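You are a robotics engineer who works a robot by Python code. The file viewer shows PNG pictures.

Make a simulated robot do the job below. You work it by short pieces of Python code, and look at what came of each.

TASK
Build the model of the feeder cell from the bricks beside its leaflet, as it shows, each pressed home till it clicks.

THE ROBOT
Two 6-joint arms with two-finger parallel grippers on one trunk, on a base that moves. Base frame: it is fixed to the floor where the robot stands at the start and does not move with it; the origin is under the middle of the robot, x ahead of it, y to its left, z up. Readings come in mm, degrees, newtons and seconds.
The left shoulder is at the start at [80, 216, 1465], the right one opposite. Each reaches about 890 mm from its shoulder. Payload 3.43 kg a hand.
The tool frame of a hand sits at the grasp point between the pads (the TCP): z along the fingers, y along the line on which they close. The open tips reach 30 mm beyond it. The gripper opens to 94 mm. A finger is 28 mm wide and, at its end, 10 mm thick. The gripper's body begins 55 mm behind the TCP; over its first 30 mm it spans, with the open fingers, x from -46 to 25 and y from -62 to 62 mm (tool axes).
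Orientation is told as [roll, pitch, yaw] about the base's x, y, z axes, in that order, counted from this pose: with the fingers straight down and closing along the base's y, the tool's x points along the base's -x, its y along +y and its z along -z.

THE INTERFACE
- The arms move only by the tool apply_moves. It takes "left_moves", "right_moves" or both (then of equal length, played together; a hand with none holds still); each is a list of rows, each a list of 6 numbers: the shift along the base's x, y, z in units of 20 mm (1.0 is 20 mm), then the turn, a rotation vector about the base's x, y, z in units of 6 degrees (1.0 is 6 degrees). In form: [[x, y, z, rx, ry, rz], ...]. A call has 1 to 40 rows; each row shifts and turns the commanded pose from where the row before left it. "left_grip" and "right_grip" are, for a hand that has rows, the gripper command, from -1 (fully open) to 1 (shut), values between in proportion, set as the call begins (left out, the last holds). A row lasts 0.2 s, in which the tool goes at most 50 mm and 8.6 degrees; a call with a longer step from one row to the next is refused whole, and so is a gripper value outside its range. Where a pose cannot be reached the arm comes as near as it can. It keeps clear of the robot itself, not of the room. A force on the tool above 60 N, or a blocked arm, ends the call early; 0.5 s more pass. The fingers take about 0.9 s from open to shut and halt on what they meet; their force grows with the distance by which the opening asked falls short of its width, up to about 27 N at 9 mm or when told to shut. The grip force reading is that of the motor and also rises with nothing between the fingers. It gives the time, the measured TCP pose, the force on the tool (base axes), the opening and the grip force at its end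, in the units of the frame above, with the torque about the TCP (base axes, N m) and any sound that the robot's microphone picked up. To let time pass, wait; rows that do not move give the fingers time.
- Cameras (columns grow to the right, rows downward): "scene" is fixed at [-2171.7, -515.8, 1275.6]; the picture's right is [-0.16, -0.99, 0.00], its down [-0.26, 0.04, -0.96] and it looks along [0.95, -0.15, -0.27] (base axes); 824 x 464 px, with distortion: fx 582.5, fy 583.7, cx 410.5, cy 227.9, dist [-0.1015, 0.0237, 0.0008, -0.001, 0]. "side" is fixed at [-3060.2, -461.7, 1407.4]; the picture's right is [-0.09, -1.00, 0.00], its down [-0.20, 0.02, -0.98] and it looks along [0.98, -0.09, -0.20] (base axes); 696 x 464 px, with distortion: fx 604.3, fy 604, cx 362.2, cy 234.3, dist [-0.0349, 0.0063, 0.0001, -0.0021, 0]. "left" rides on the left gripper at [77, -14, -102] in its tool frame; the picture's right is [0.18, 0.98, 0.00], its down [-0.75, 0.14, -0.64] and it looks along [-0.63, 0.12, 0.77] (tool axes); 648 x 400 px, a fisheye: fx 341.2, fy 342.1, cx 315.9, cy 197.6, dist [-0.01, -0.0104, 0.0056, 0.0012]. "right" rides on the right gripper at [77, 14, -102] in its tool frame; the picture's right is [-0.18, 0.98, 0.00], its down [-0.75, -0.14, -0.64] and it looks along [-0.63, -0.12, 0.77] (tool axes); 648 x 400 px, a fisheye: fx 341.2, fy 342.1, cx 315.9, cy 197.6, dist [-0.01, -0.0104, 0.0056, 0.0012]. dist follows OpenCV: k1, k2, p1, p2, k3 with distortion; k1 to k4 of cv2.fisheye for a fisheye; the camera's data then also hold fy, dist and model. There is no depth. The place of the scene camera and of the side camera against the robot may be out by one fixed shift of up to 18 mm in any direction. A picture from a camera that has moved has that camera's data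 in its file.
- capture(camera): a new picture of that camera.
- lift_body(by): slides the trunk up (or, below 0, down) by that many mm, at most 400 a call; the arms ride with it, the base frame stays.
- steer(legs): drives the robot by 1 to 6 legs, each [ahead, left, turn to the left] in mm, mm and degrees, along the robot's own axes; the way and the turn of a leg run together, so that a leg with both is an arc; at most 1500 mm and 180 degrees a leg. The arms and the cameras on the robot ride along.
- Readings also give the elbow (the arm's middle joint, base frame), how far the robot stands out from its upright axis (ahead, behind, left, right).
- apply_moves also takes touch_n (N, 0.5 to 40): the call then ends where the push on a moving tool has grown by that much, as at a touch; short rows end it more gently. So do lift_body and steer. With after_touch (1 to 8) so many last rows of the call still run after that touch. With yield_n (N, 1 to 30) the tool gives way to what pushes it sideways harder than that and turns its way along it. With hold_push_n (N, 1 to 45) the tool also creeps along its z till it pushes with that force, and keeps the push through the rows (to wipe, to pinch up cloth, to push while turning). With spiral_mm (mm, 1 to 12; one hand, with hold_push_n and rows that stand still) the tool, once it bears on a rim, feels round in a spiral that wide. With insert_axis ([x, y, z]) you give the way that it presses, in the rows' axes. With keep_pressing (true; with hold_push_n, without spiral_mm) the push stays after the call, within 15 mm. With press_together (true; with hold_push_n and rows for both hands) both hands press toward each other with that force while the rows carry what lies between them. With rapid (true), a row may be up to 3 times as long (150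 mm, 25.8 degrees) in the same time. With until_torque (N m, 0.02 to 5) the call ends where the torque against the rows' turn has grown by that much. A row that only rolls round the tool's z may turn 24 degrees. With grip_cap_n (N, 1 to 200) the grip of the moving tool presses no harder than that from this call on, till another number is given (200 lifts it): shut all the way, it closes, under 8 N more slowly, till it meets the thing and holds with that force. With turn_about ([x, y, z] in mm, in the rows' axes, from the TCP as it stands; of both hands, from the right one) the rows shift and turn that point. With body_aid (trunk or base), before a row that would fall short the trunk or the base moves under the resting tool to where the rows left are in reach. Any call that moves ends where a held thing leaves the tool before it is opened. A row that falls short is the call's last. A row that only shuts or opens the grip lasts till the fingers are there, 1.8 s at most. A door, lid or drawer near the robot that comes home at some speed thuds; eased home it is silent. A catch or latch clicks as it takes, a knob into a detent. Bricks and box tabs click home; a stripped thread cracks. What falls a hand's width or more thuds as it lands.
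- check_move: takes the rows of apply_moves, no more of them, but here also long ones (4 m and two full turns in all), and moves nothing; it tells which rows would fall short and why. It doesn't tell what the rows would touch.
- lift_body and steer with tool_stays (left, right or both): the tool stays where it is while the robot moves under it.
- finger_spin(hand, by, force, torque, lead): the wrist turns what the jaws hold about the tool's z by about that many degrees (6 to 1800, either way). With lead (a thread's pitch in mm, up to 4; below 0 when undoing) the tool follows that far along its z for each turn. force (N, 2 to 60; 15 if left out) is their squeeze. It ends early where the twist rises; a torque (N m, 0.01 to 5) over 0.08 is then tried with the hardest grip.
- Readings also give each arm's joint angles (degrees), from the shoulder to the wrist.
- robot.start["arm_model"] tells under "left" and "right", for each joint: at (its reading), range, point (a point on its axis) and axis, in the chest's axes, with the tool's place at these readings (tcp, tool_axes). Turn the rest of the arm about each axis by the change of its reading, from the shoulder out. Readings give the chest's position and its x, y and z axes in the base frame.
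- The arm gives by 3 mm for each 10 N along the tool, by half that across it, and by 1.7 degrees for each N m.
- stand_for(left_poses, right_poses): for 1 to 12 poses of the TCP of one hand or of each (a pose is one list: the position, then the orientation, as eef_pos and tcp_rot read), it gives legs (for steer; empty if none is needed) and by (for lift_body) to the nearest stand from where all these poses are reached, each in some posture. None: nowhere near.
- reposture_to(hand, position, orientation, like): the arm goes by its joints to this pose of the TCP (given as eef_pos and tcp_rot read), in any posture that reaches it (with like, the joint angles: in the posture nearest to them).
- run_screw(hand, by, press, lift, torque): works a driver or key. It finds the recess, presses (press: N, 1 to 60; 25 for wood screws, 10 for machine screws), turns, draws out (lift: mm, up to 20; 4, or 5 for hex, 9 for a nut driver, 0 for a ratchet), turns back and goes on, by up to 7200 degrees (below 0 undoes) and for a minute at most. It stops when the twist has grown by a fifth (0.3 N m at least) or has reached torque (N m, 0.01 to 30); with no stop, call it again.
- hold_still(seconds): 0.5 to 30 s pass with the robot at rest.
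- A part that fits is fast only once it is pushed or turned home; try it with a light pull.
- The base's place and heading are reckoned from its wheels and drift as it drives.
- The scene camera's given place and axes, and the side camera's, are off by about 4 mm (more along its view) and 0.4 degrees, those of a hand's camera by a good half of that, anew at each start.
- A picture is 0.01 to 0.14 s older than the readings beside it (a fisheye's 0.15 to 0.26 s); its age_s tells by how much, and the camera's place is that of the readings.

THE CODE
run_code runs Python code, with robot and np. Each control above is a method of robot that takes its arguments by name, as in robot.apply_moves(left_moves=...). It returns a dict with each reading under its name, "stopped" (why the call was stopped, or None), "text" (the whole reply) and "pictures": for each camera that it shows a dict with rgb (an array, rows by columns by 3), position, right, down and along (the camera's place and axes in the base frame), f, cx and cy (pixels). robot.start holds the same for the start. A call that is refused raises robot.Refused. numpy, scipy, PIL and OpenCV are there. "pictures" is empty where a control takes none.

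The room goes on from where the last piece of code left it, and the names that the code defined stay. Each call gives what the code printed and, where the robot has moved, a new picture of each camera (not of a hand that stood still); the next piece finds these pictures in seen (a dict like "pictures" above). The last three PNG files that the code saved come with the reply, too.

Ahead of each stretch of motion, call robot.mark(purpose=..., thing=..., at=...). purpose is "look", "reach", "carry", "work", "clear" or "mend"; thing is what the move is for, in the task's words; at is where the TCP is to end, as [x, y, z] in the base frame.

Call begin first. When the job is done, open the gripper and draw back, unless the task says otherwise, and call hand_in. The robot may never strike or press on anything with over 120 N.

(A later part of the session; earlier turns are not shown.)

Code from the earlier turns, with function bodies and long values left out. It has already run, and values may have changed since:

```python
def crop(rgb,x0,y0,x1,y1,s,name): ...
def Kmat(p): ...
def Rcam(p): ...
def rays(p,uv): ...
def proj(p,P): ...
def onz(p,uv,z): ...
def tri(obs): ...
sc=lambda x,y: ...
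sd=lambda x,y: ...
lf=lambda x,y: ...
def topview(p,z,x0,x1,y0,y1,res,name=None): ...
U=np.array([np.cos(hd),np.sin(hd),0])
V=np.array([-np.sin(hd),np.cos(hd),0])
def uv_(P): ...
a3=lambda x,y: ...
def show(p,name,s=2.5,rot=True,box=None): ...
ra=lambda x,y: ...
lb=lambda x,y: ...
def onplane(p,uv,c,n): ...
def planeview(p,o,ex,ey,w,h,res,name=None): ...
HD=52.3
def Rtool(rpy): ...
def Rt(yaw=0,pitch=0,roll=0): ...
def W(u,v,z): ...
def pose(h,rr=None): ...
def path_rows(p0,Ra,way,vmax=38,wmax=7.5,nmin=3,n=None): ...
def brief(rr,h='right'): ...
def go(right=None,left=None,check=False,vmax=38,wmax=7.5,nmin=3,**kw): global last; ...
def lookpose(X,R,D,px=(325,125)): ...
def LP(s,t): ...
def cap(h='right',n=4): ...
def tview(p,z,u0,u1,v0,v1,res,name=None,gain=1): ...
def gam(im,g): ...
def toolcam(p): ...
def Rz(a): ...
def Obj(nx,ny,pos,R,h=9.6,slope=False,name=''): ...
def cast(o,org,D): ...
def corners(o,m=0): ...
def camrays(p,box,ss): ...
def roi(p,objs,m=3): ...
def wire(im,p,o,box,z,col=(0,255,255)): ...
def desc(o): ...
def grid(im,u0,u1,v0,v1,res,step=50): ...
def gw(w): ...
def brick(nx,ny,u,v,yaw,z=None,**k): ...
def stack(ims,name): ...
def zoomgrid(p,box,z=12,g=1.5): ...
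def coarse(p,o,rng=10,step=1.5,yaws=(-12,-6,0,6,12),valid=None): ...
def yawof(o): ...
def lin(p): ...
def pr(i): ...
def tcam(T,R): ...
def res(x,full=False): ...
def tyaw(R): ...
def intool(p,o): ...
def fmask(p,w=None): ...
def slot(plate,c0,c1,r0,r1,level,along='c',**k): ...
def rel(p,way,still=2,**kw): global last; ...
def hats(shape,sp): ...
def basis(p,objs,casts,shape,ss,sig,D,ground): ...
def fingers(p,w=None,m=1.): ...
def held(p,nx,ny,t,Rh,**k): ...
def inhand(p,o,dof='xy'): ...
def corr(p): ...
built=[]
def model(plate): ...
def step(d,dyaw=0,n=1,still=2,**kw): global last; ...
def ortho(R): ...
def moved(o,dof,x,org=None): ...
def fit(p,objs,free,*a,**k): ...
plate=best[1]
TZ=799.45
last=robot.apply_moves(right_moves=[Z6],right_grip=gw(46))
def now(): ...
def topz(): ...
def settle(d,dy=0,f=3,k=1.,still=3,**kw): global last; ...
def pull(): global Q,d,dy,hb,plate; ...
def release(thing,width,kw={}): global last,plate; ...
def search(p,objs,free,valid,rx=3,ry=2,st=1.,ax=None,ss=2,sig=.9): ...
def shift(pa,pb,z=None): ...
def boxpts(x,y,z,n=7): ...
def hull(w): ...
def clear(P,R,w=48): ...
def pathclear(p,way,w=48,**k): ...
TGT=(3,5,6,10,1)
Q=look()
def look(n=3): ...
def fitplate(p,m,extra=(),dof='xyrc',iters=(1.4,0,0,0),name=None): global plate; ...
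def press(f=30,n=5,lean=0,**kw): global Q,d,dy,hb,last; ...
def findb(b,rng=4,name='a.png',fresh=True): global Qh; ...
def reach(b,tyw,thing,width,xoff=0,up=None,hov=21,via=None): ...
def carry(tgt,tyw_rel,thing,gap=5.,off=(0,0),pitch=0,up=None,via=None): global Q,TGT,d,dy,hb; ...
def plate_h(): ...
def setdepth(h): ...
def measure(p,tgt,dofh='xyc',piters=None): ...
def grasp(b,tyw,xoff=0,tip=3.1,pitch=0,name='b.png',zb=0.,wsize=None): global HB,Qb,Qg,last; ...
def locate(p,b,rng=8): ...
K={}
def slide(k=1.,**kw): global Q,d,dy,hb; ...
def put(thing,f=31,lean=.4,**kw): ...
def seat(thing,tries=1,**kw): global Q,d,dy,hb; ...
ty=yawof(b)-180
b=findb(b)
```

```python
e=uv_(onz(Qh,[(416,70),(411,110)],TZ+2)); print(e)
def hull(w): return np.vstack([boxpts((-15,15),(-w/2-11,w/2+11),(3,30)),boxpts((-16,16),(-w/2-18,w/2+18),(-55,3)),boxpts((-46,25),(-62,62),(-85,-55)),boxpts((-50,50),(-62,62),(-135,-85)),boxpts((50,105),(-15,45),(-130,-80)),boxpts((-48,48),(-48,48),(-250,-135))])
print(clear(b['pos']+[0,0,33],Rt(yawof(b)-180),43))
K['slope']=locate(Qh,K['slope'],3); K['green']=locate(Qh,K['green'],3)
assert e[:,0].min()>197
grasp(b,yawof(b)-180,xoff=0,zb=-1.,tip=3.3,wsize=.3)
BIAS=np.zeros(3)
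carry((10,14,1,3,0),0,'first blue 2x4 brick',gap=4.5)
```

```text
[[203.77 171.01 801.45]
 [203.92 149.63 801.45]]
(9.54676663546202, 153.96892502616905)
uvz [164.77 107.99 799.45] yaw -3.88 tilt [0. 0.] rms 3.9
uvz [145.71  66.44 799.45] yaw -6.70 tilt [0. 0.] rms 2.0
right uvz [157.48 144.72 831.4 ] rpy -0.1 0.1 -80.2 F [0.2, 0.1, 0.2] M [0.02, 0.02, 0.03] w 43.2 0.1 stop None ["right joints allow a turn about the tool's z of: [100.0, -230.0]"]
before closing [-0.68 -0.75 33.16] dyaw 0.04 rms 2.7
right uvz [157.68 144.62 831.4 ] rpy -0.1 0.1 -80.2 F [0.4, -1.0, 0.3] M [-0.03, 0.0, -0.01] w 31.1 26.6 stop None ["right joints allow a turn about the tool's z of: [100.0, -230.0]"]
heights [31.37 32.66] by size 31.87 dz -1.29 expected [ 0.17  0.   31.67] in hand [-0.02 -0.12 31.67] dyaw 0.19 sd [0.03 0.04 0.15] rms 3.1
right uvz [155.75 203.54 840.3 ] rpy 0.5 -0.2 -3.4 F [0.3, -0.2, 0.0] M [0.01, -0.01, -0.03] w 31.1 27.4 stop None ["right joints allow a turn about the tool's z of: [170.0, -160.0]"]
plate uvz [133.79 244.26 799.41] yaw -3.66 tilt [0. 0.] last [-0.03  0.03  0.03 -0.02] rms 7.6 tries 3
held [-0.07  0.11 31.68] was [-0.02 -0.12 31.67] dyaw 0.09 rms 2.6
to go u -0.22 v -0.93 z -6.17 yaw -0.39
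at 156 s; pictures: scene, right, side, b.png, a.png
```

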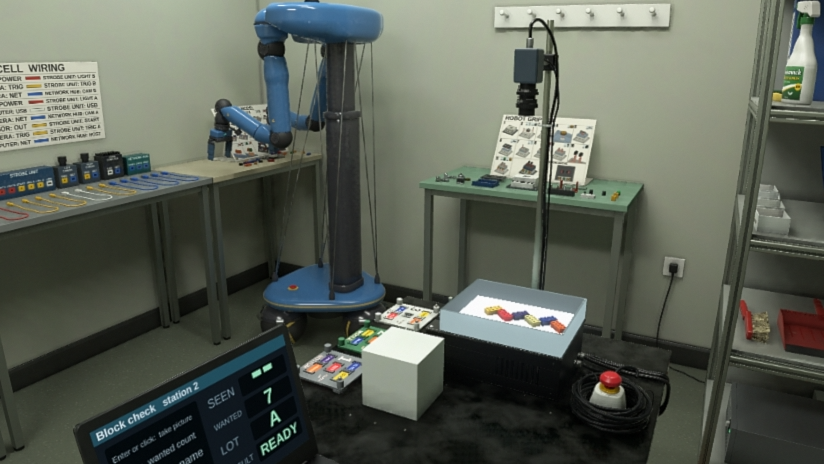

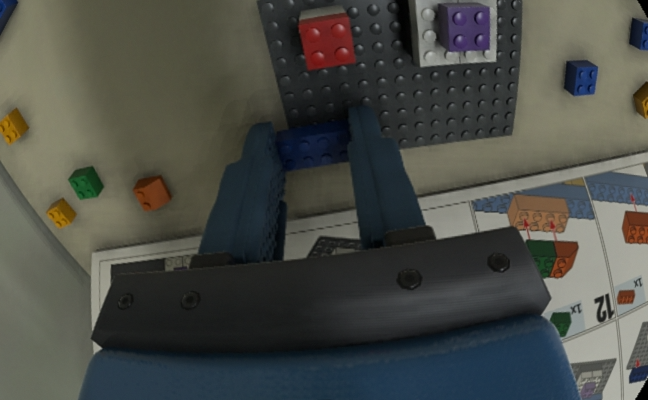

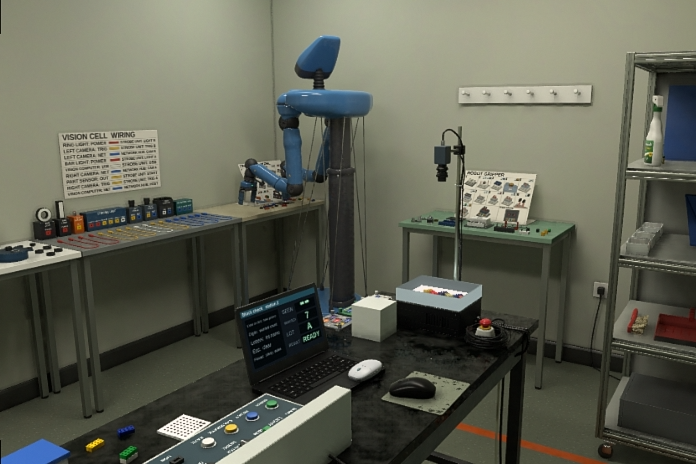

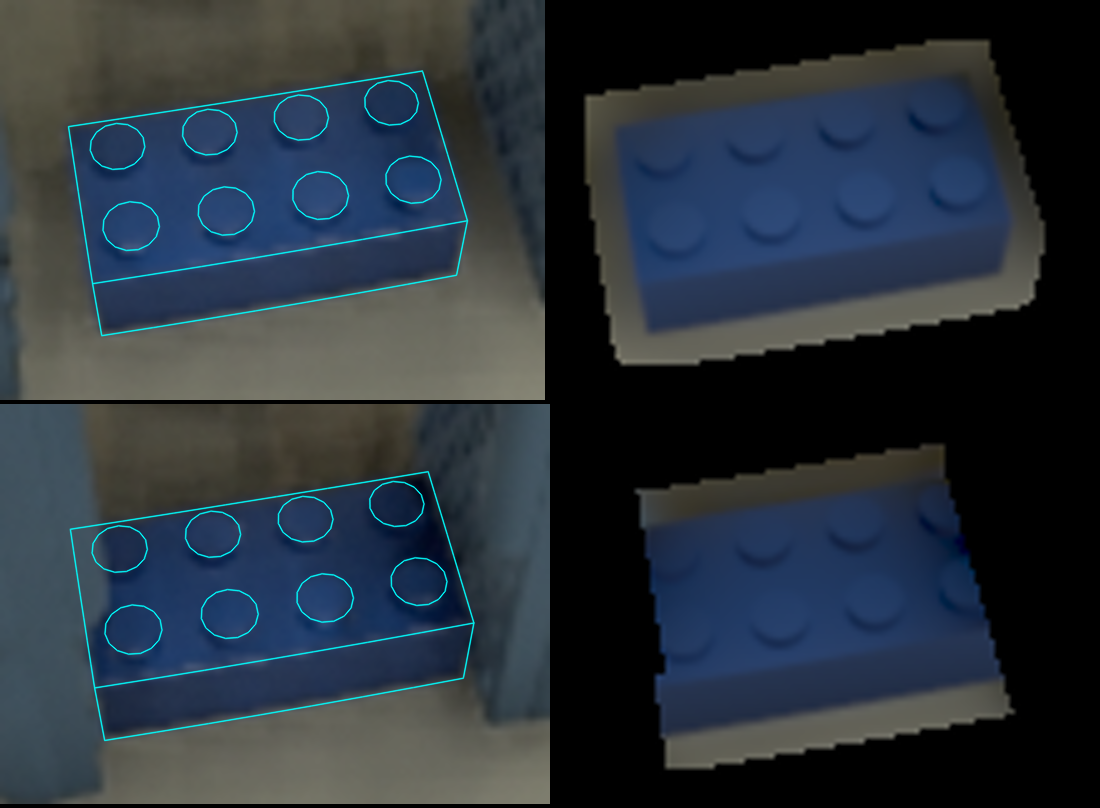

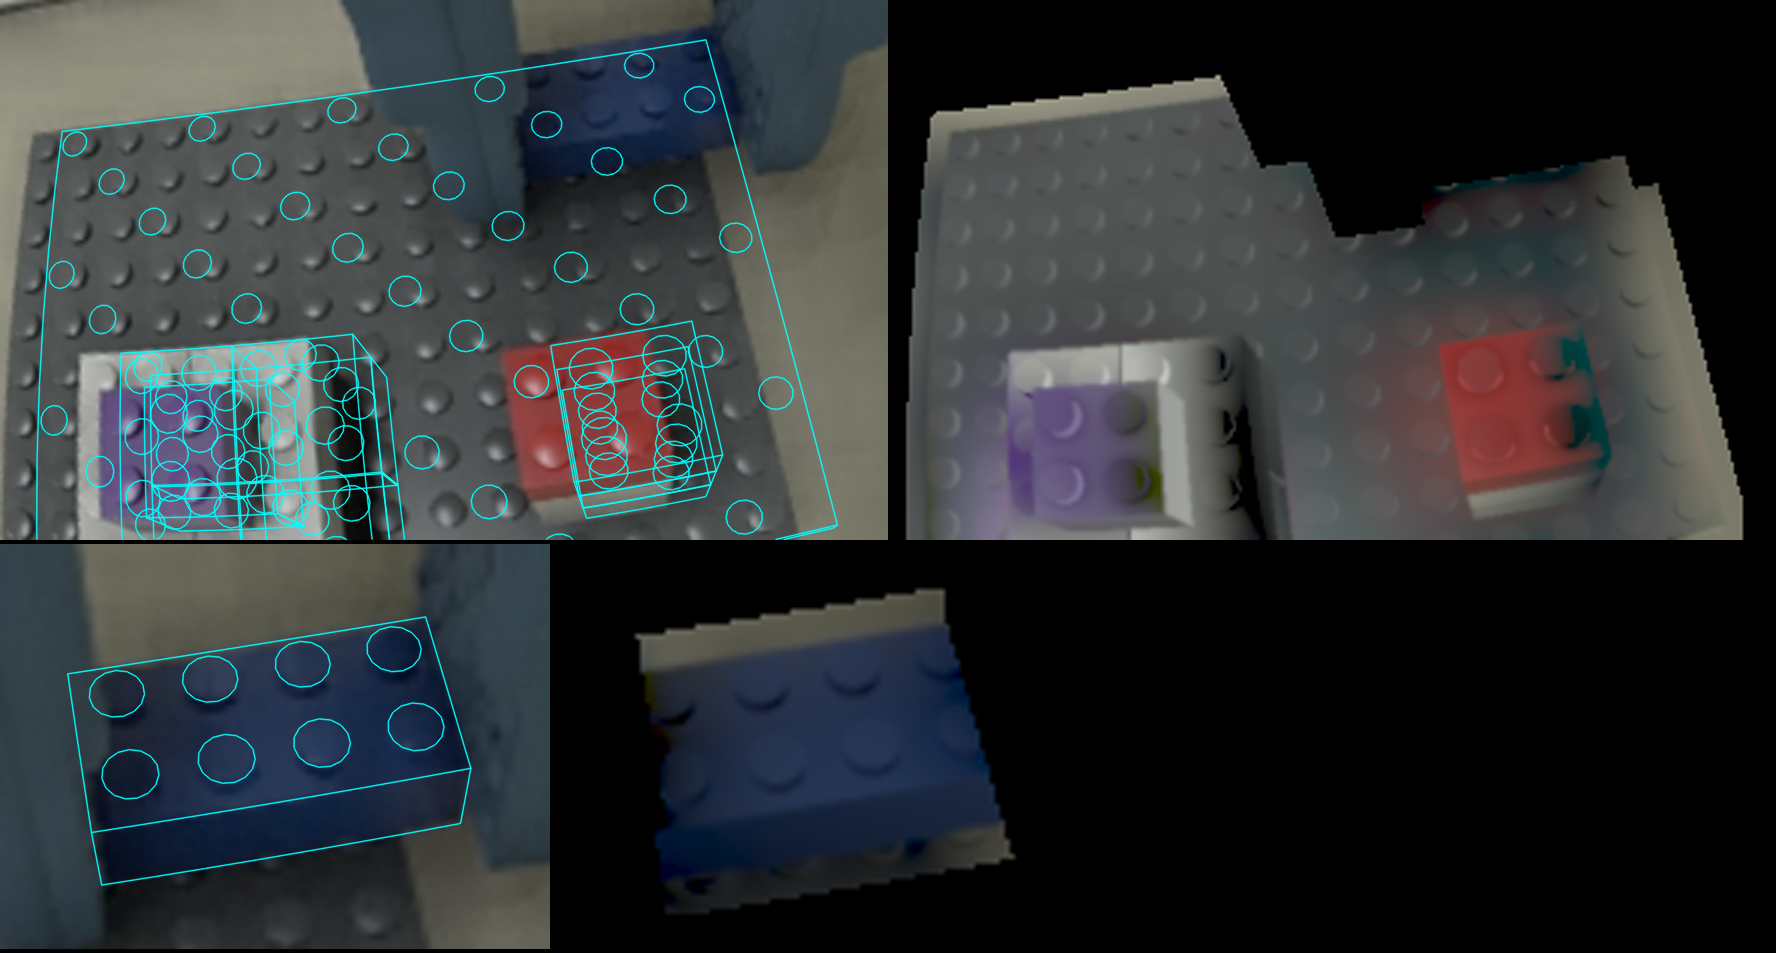

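```python
setdepth(32.3)
for nm in('green','slope','y1','y2'): print(nm,uv_(K[nm]['pos'])[0],end=' now '); locate(Q,K[nm],4)
print('plate corners in hover picture',uv_(onz(Qh,[(171,27.5),(347,26.5)],TZ+.5)))
pl0=dict(plate,pos=W(133.65,243.34,TZ),R=Rz(HD-90-3.21)); print(uv_(corners(pl0)[[1,2]]))
Qp=Q
plate=dict(pl0,pos=W(133.6,249.3,TZ)); d,dy,hb=measure(Q,TGT)
show(Qg,'b.png',2)
```

```text
green [145.71  66.44 799.45] now uvz [146.21  66.74 799.45] yaw -5.73 tilt [0. 0.] rms 1.9
slope [164.77 107.99 799.45] now uvz [165.68 107.37 799.45] yaw -6.79 tilt [0. 0.] rms 2.6
y1 [ 92.66  33.97 799.45] now uvz [ 92.75  34.73 799.45] yaw 3.67 tilt [0. 0.] rms 2.9
y2 [160.43  24.87 799.45] now uvz [161.07  25.56 799.45] yaw 5.76 tilt [0. 0.] rms 2.6
plate corners in hover picture [[ 89.4  195.18 799.95]
 [170.38 190.19 799.95]]
[[ 90.68 189.76 799.45]
 [170.36 185.29 799.45]]
plate uvz [133.71 249.76 800.6 ] yaw -3.52 tilt [0. 0.] last [-0.    0.   -0.   -0.02] rms 3.6 tries 7
held [-0.45  0.04 32.3 ] was [-0.38 -0.05 32.3 ] dyaw 0.09 rms 2.4
to go u -0.59 v 4.70 z -4.35 yaw -0.26
at 156 s; pictures: a.png, b.png
```

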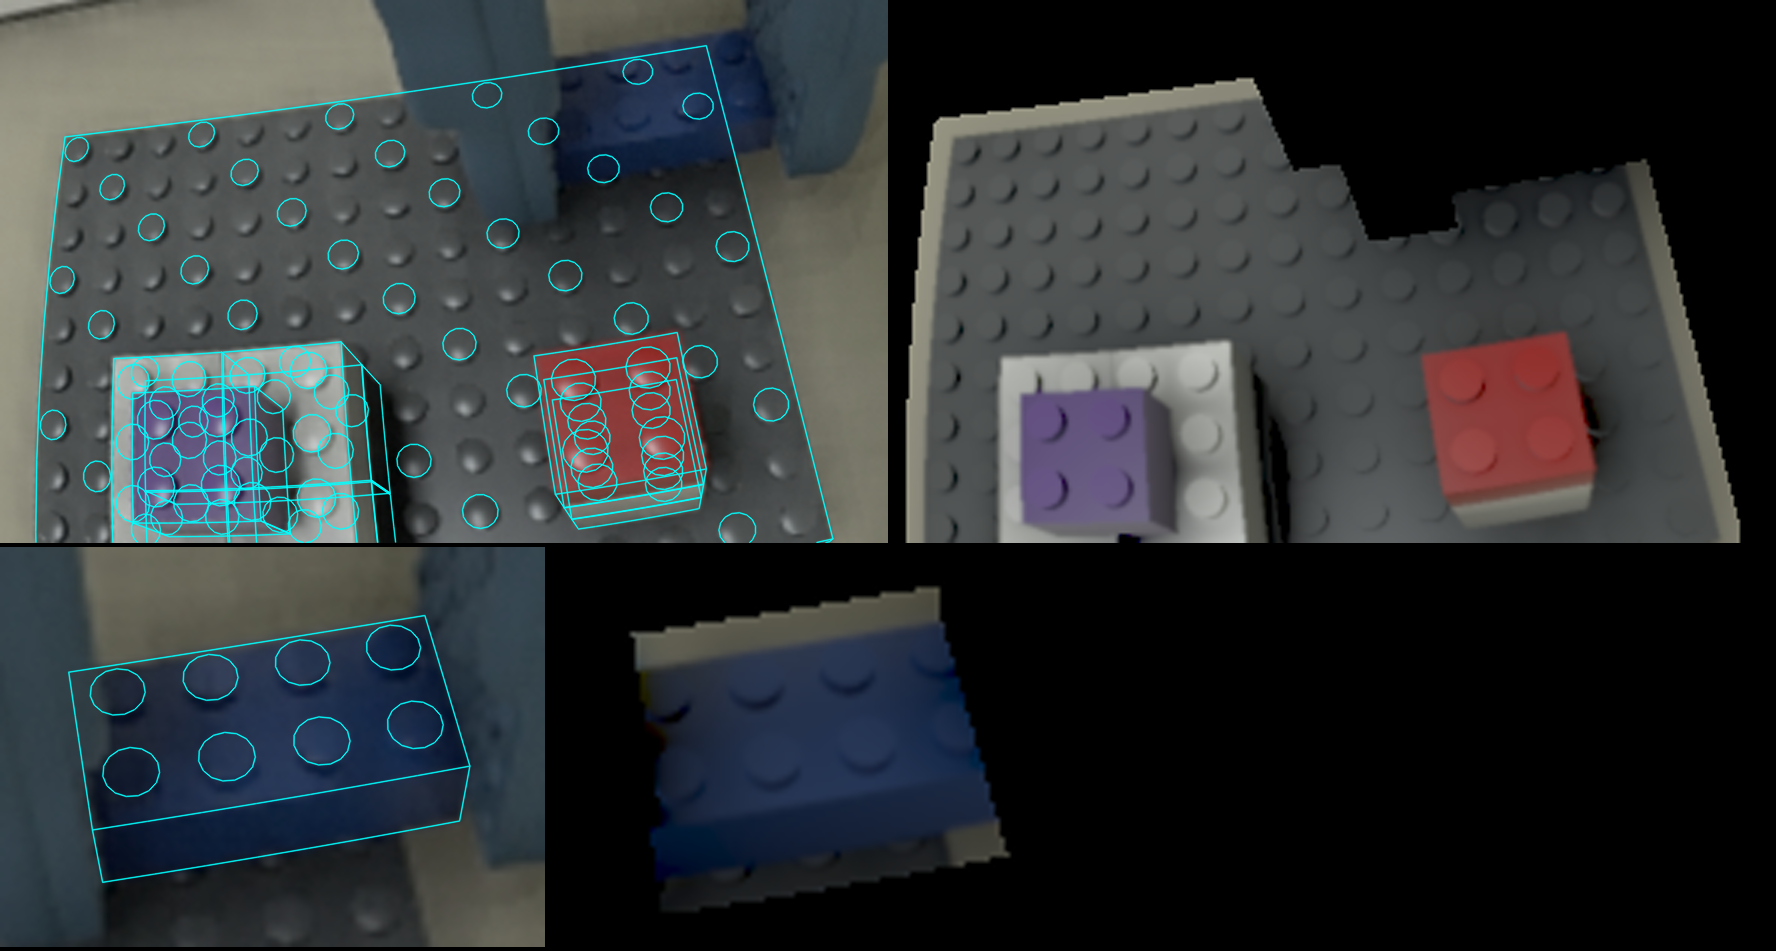

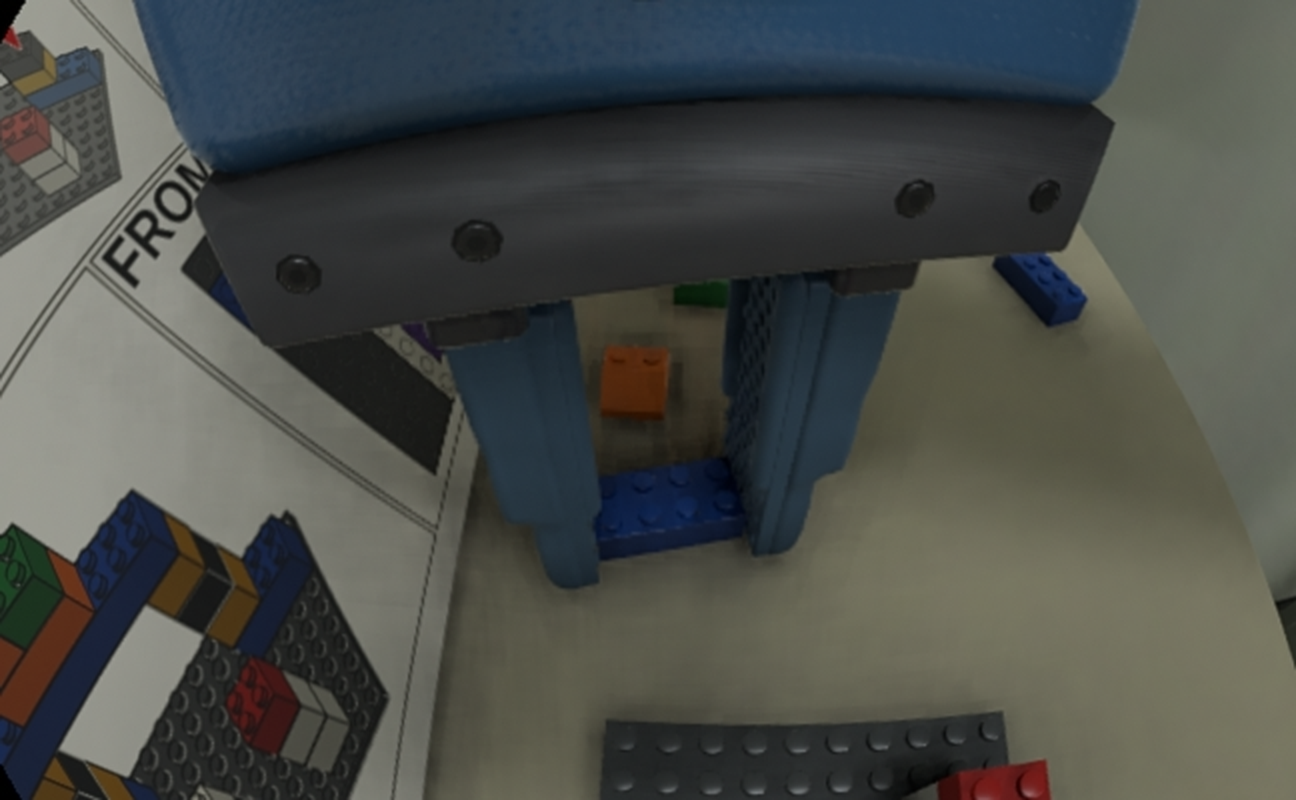

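```python
import inspect
RMS_OK=3.9
robot.mark(purpose='carry',thing='first blue 2x4 brick',at=(Q['tp']+d).round().tolist())
step([d[0],d[1],-1.0],dy*.7)
Q=look(); d,dy,hb=measure(Q,TGT)
```

```text
right uvz [153.59 208.95 839.1 ] rpy 0.4 -0.2 -3.4 F [0.8, 0.0, -0.8] M [0.02, 0.01, 0.02] w 31.1 27.4 stop None ["right joints allow a turn about the tool's z of: [170.0, -160.0]"]
plate uvz [132.38 249.05 800.32] yaw -3.43 tilt [0. 0.] last [-0.01 -0.01  0.   -0.02] rms 3.4 tries 1
held [-0.46  0.03 32.3 ] was [-0.38 -0.05 32.3 ] dyaw 0.1 rms 2.2
to go u -0.04 v -1.10 z -3.25 yaw -0.22
at 157 s; pictures: scene, right, side, a.png
```

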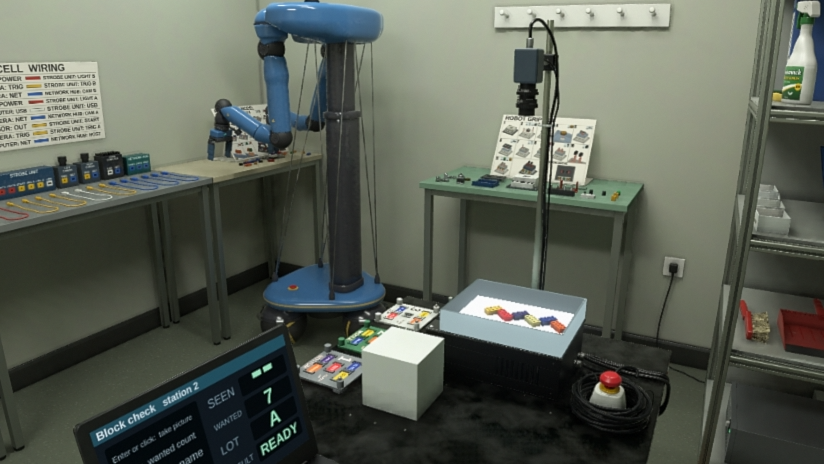

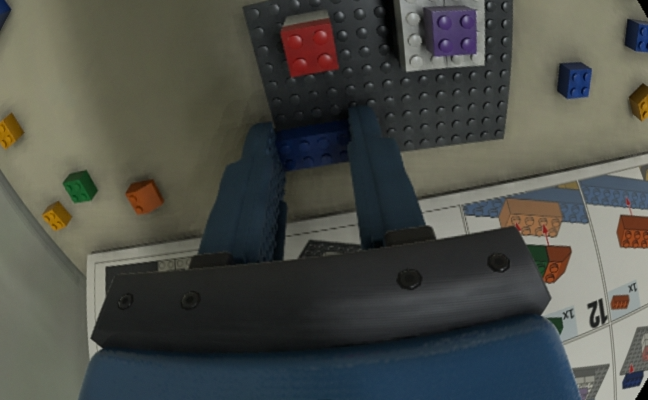

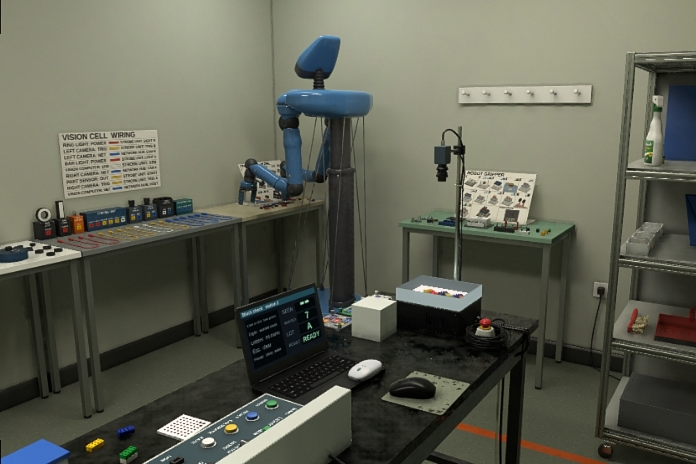

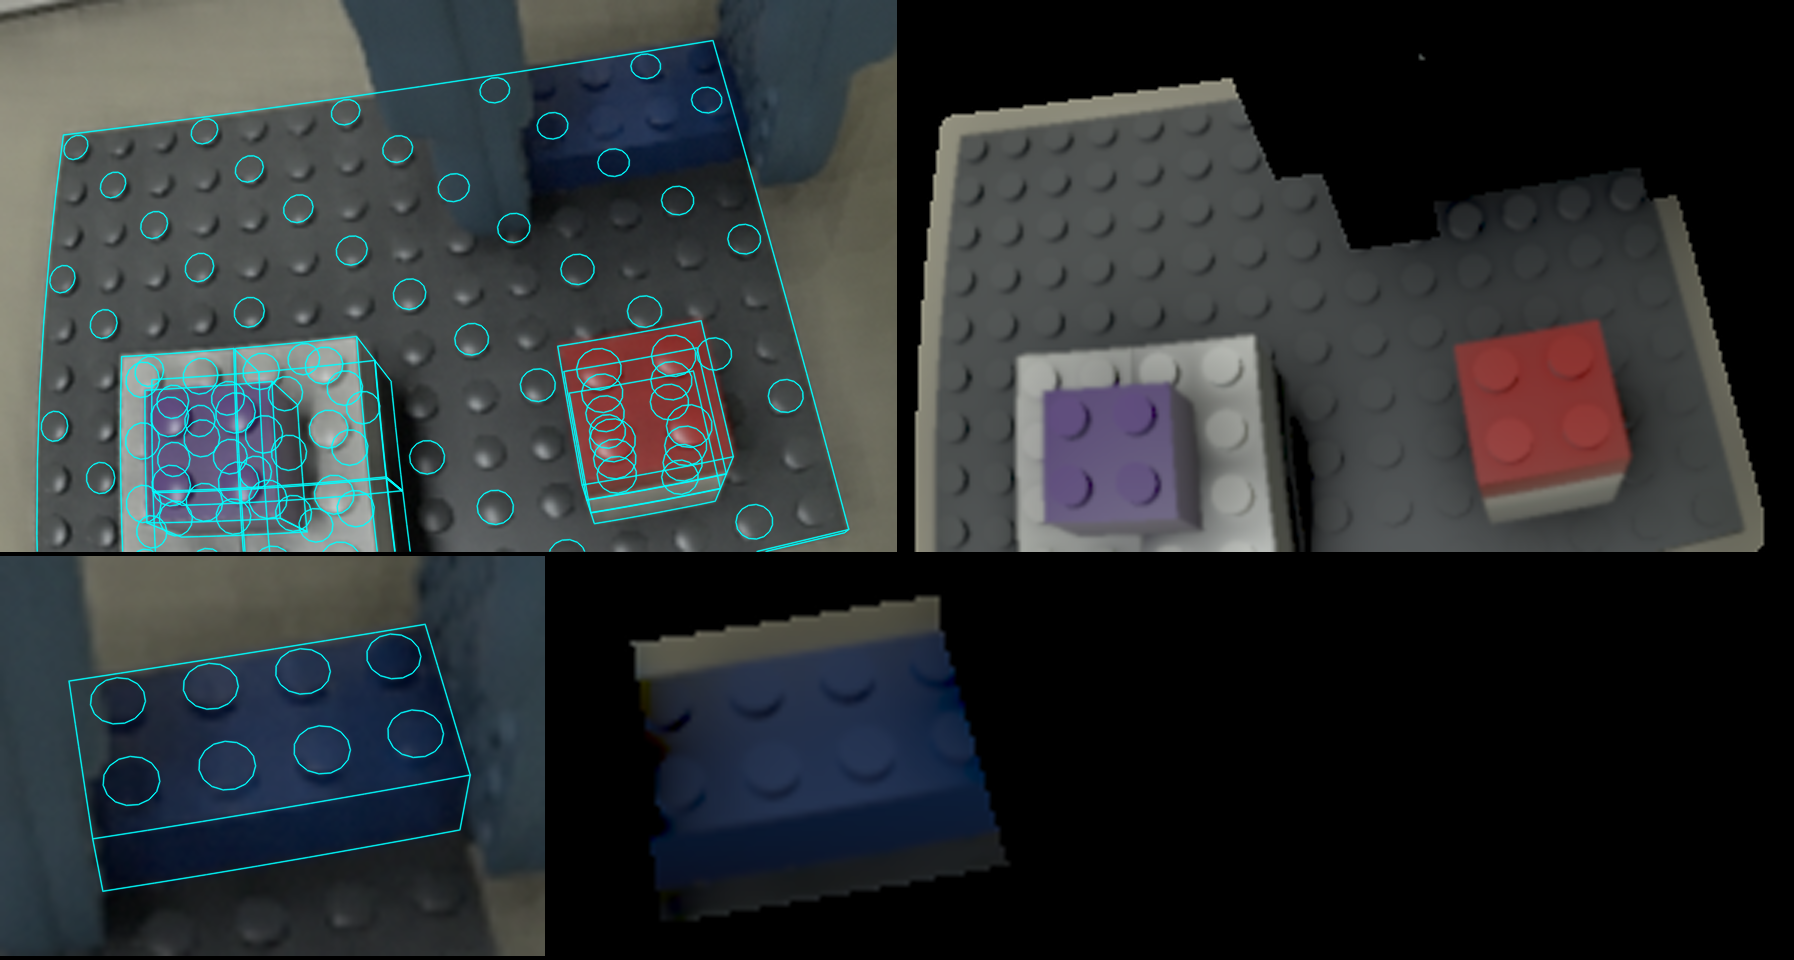

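```python
Q=look(); d,dy,hb=measure(Q,TGT)
ok=put('first blue 2x4 brick',f=32); print(ok)
```

```text
plate uvz [132.36 249.04 800.34] yaw -3.45 tilt [0. 0.] last [-0.    0.01  0.01 -0.01] rms 3.4 tries 1
held [-0.46  0.03 32.3 ] was [-0.38 -0.05 32.3 ] dyaw 0.12 rms 2.1
to go u -0.07 v -1.11 z -3.23 yaw -0.26
right uvz [154.08 206.67 838.1 ] rpy 0.5 -0.2 -3.4 F [-0.1, 0.0, 0.6] M [0.0, 0.01, 0.0] w 31.1 27.1 stop None ["right joints allow a turn about the tool's z of: [170.0, -160.0]"]
right uvz [155.76 206.96 836.3 ] rpy 0.3 -0.1 -3.3 F [-0.5, -0.9, 4.1] M [-0.05, -0.06, -0.01] w 31.1 26.3 stop None ["right joints allow a turn about the tool's z of: [170.0, -160.0]"]
plate uvz [133.31 249.21 799.98] yaw -3.50 tilt [0. 0.] last [0.01 0.02 0.02 0.  ] rms 3.4 tries 1
held [-0.47  0.03 32.31] was [-0.38 -0.05 32.3 ] dyaw 0.23 rms 2.2
to go u -0.02 v 0.79 z -1.16 yaw -0.34
right uvz [153.69 208.65 836.6 ] rpy 0.4 -0.4 -3.5 F [1.2, 0.7, 3.4] M [-0.03, -0.05, -0.02] w 31.1 27.2 stop None ["right joints allow a turn about the tool's z of: [170.0, -160.0]"]
plate uvz [132.08 249.43 800.49] yaw -3.03 tilt [0. 0.] last [-0.04 -0.03  0.02 -0.01] rms 3.5 tries 1
held [-0.46  0.02 32.3 ] was [-0.38 -0.05 32.3 ] dyaw 0.13 rms 2.2
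to go u -0.10 v 0.14 z -0.77 yaw 0.18
right uvz [153.97 207.47 834.2 ] rpy 0.1 -0.1 -3.4 F [-1.7, -4.6, 32.5] M [-0.11, 0.18, 0.0] w 31.1 27.5 stop None ["right joints allow a turn about the tool's z of: [170.0, -160.0]", 'heard: click']
right uvz [154.19 207.52 834.2 ] rpy 0.1 0.0 -3.4 F [0.5, -1.3, 1.4] M [0.01, 0.03, 0.01] w 31.1 27.7 stop None ["right joints allow a turn about the tool's z of: [170.0, -160.0]"]
plate uvz [132.43 248.38 799.56] yaw -3.01 tilt [0. 0.] last [ 0.01 -0.   -0.02  0.01] rms 3.4 tries 1
held [-0.46  0.01 32.3 ] was [-0.38 -0.05 32.3 ] dyaw 0.2 rms 2.1
to go u -0.20 v 0.16 z 0.32 yaw 0.06
CLICK
True
at 162 s; pictures: scene, right, side, a.png
```

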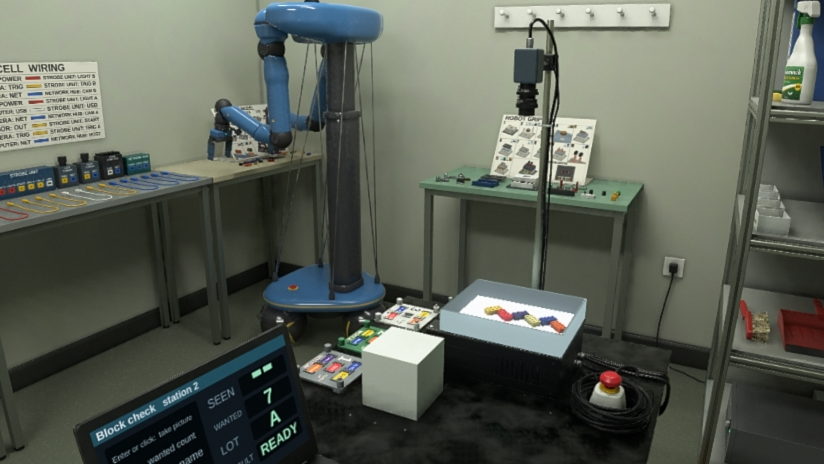

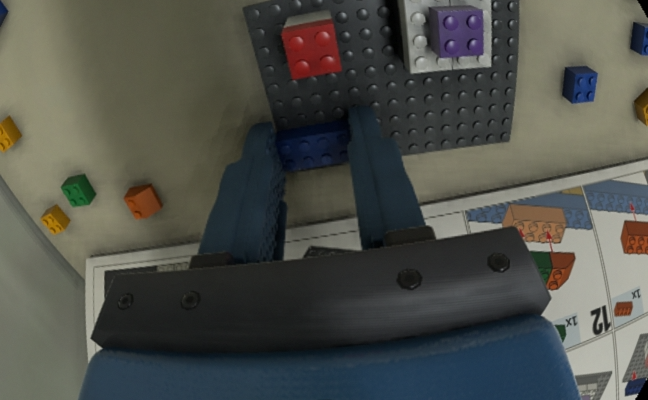

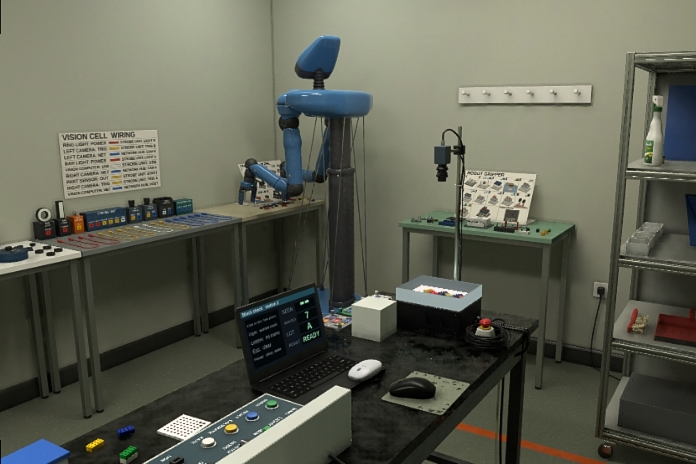

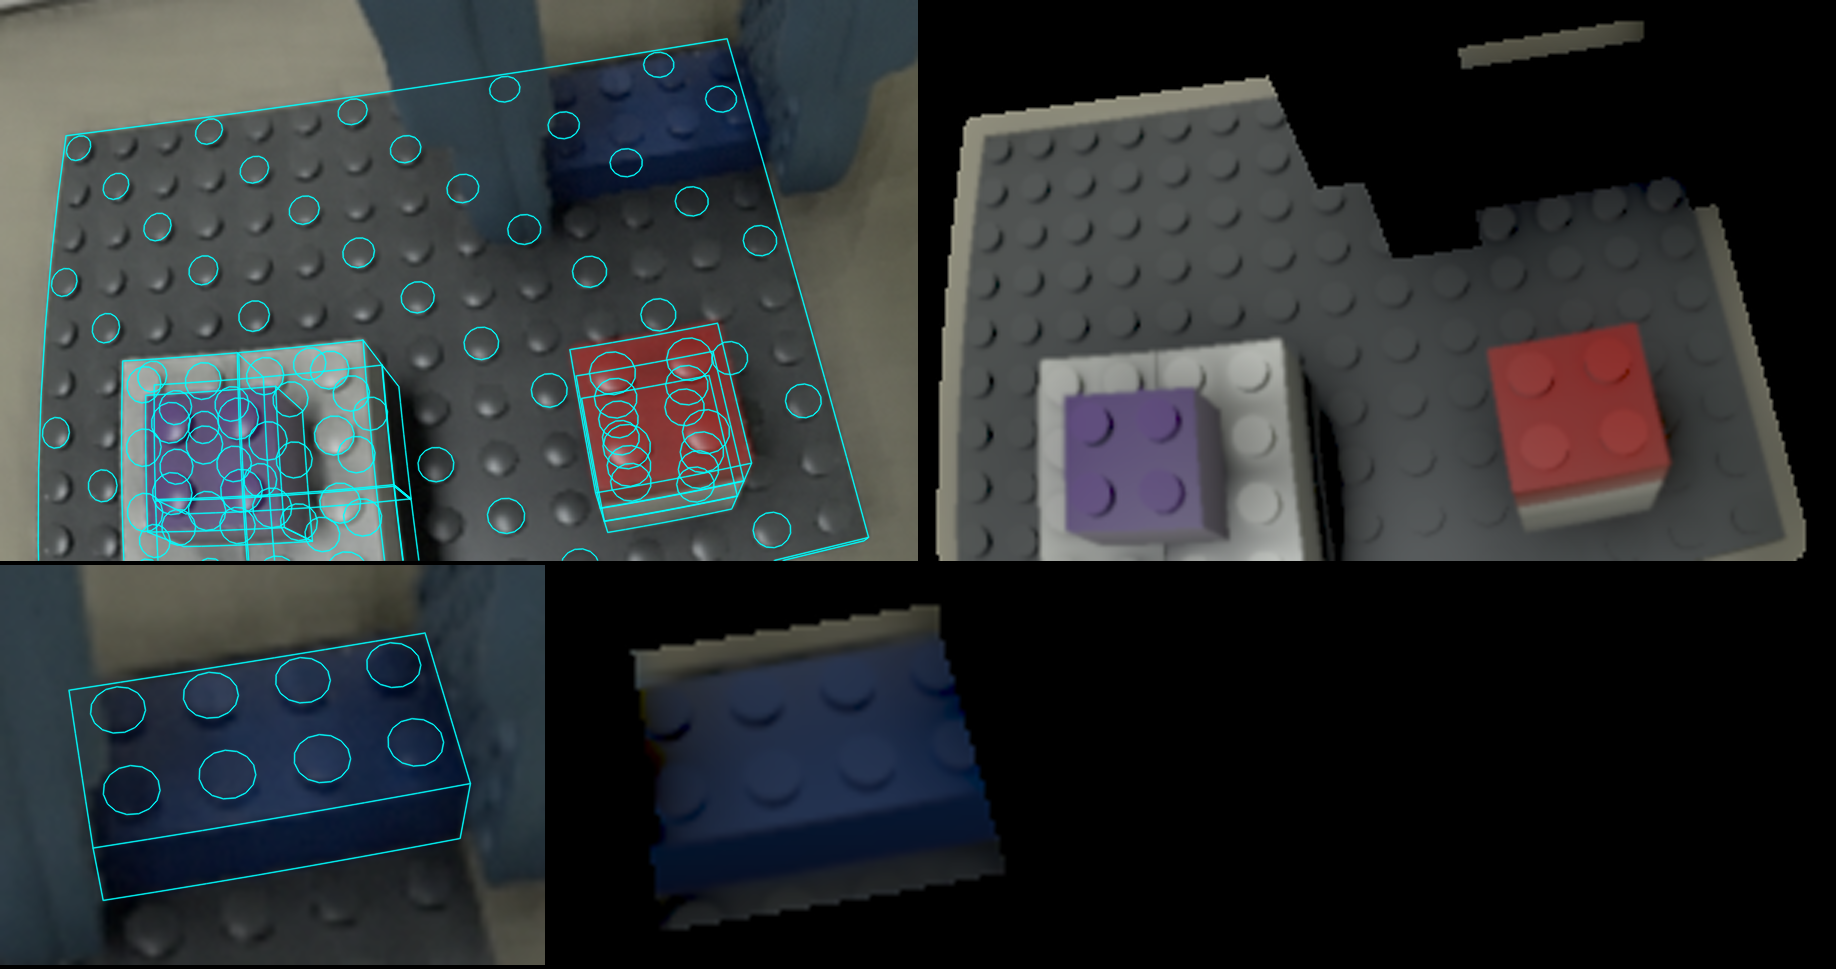

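```python
def release(thing,width,kw={}):
    global last,plate
    built.append(tuple(TGT)+(kw,)); plate=dict(plate,pos=np.r_[plate['pos'][:2],TZ])
    robot.mark(purpose='clear',thing=thing,at=(pose('right')[0]+[0,0,25]).round().tolist())
    last=robot.apply_moves(right_moves=[[0,0,.06,0,0,0]],right_grip=gw(width)); brief(last)
print(K['blueB'] if not isinstance(K['blueB'],dict) else desc(K['blueB']))
release('first blue 2x4 brick',40)
b=K['blueB']
reach(b,yawof(b),'second blue 2x4 brick',45)
b=findb(b,5)
```

```text
uvz [ 32.3   63.18 799.45] yaw 17.52 tilt [0. 0.]
right uvz [153.36 207.12 836.4 ] rpy 0.0 0.0 -3.4 F [-0.2, 0.2, 0.1] M [0.01, -0.04, 0.01] w 40.2 0.0 stop None ["right joints allow a turn about the tool's z of: [170.0, -160.0]"]
right uvz [ 32.26  64.87 851.1 ] rpy 0.0 -0.4 17.6 F [0.2, 0.1, -1.1] M [0.01, -0.05, -0.01] w 45.4 0.0 stop None ["right joints allow a turn about the tool's z of: [220.0, -120.0]"]
brick uvz [ 32.09  64.21 799.45] yaw 17.44 tilt [0. 0.] | free depth uvz [ 32.57  64.28 798.57] yaw 17.48 tilt [0. 0.] rms 2.2 tp [ 33.22  64.62 851.06]
at 165 s; pictures: scene, right, side, a.png
```

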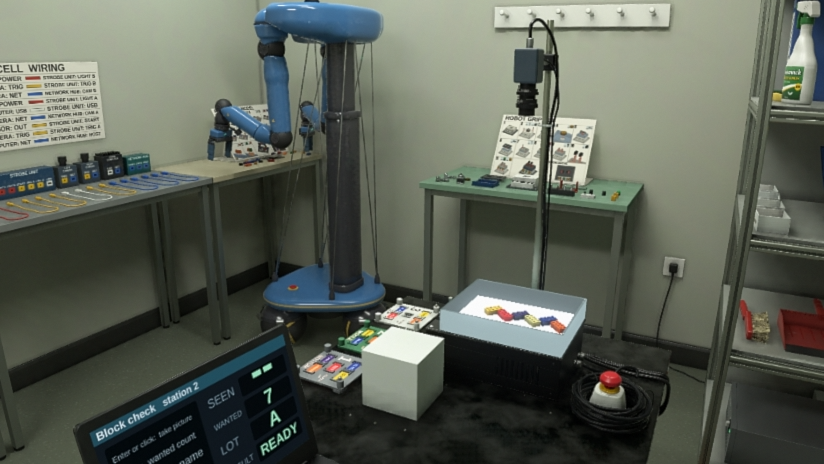

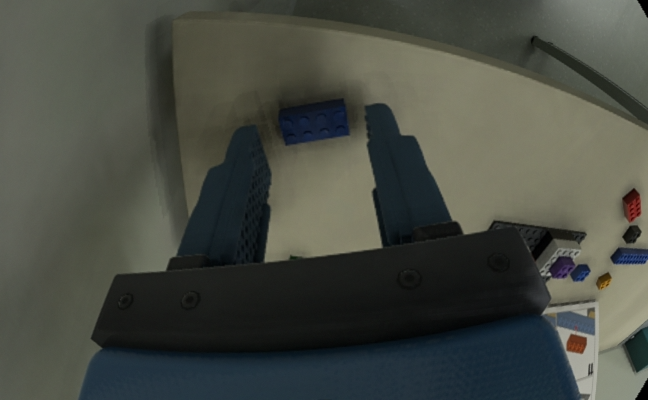

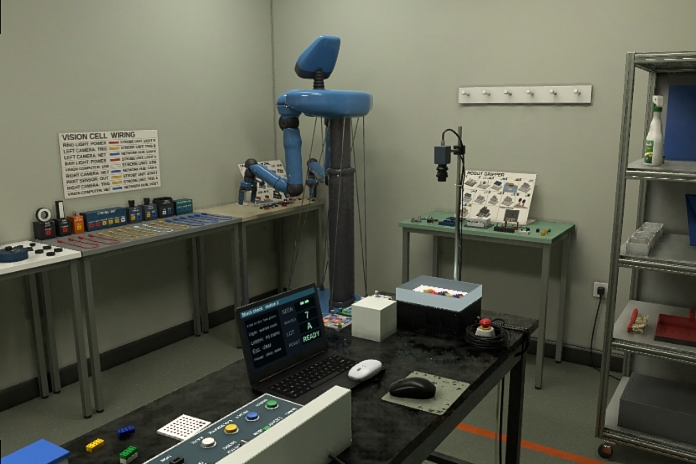

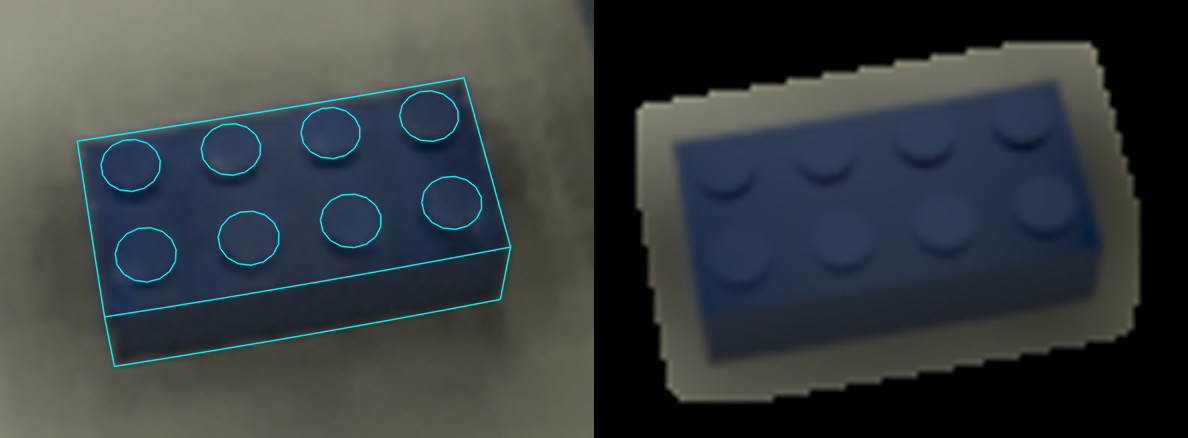

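```python
grasp(b,yawof(b),tip=3.3)
```

```text
right uvz [ 32.52  63.56 833.4 ] rpy 0.1 0.2 17.6 F [-0.3, 1.3, 0.1] M [0.01, 0.01, 0.01] w 45.4 0.2 stop None ["right joints allow a turn about the tool's z of: [220.0, -120.0]"]
before closing [-0.96 -0.74 35.02] dyaw -0.06 rms 1.7
right uvz [ 32.8   63.52 833.8 ] rpy 0.1 0.2 17.6 F [0.3, -0.3, -0.5] M [0.03, 0.01, 0.0] w 30.7 26.6 stop None ["right joints allow a turn about the tool's z of: [220.0, -120.0]"]
heights [34.37 34.5 ] by size 35.22 dz 0.20 expected [-0.85  0.   34.82] in hand [-1.19 -0.12 34.83] dyaw -0.29 sd [0.04 0.02 0.14] rms 2.1
at 168 s; pictures: scene, right, side, b.png
```

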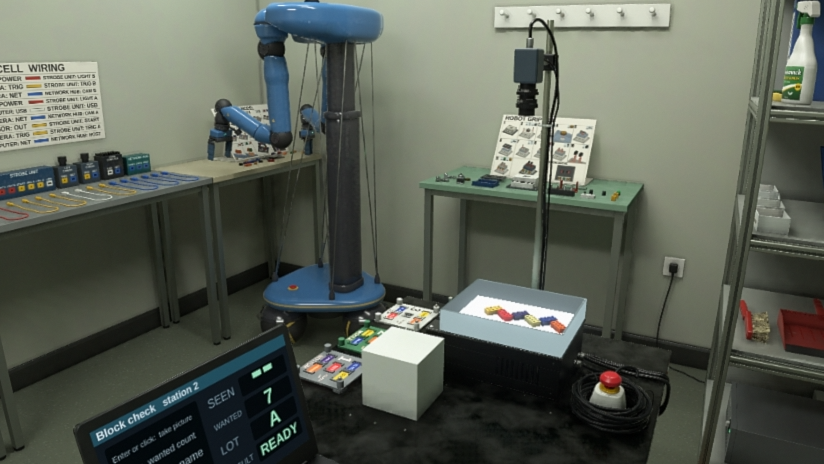

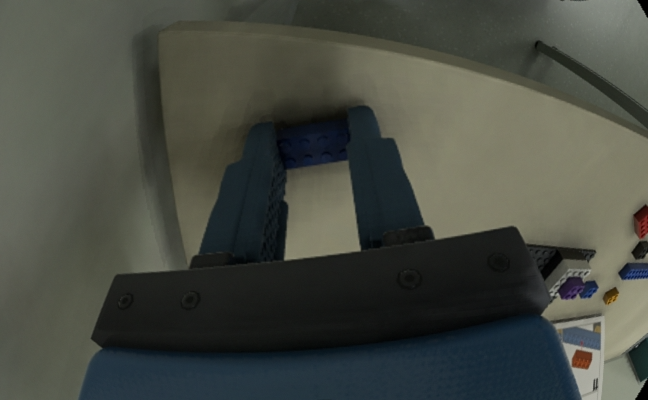

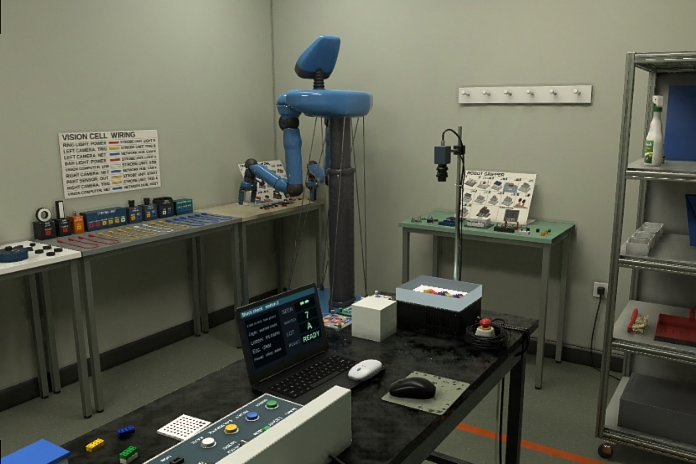

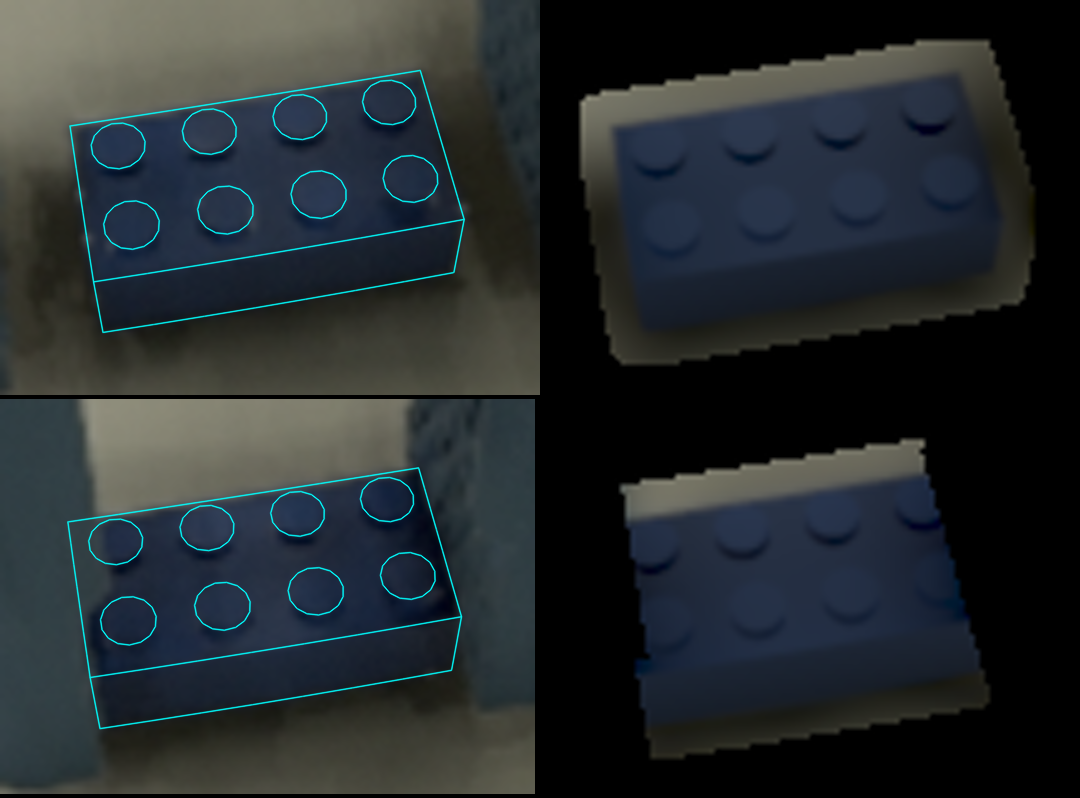

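```python
setdepth(34.5)
carry((0,4,1,3,0),0,'second blue 2x4 brick',gap=4.5)
```

```text
right uvz [156.59 286.34 842.8 ] rpy -0.2 0.1 -3.4 F [-1.1, 0.5, 0.1] M [-0.02, -0.02, 0.0] w 30.7 26.9 stop None ["right joints allow a turn about the tool's z of: [160.0, -170.0]"]
plate uvz [132.81 249.25 799.03] yaw -3.21 tilt [0. 0.] last [ 0.  0. -0. -0.] rms 2.4 tries 1
held [-1.02 -0.02 34.5 ] was [-1.01 -0.05 34.5 ] dyaw 0.07 rms 2.6
to go u 1.43 v 1.10 z -5.58 yaw 0.15
at 171 s; pictures: scene, right, side, a.png
```

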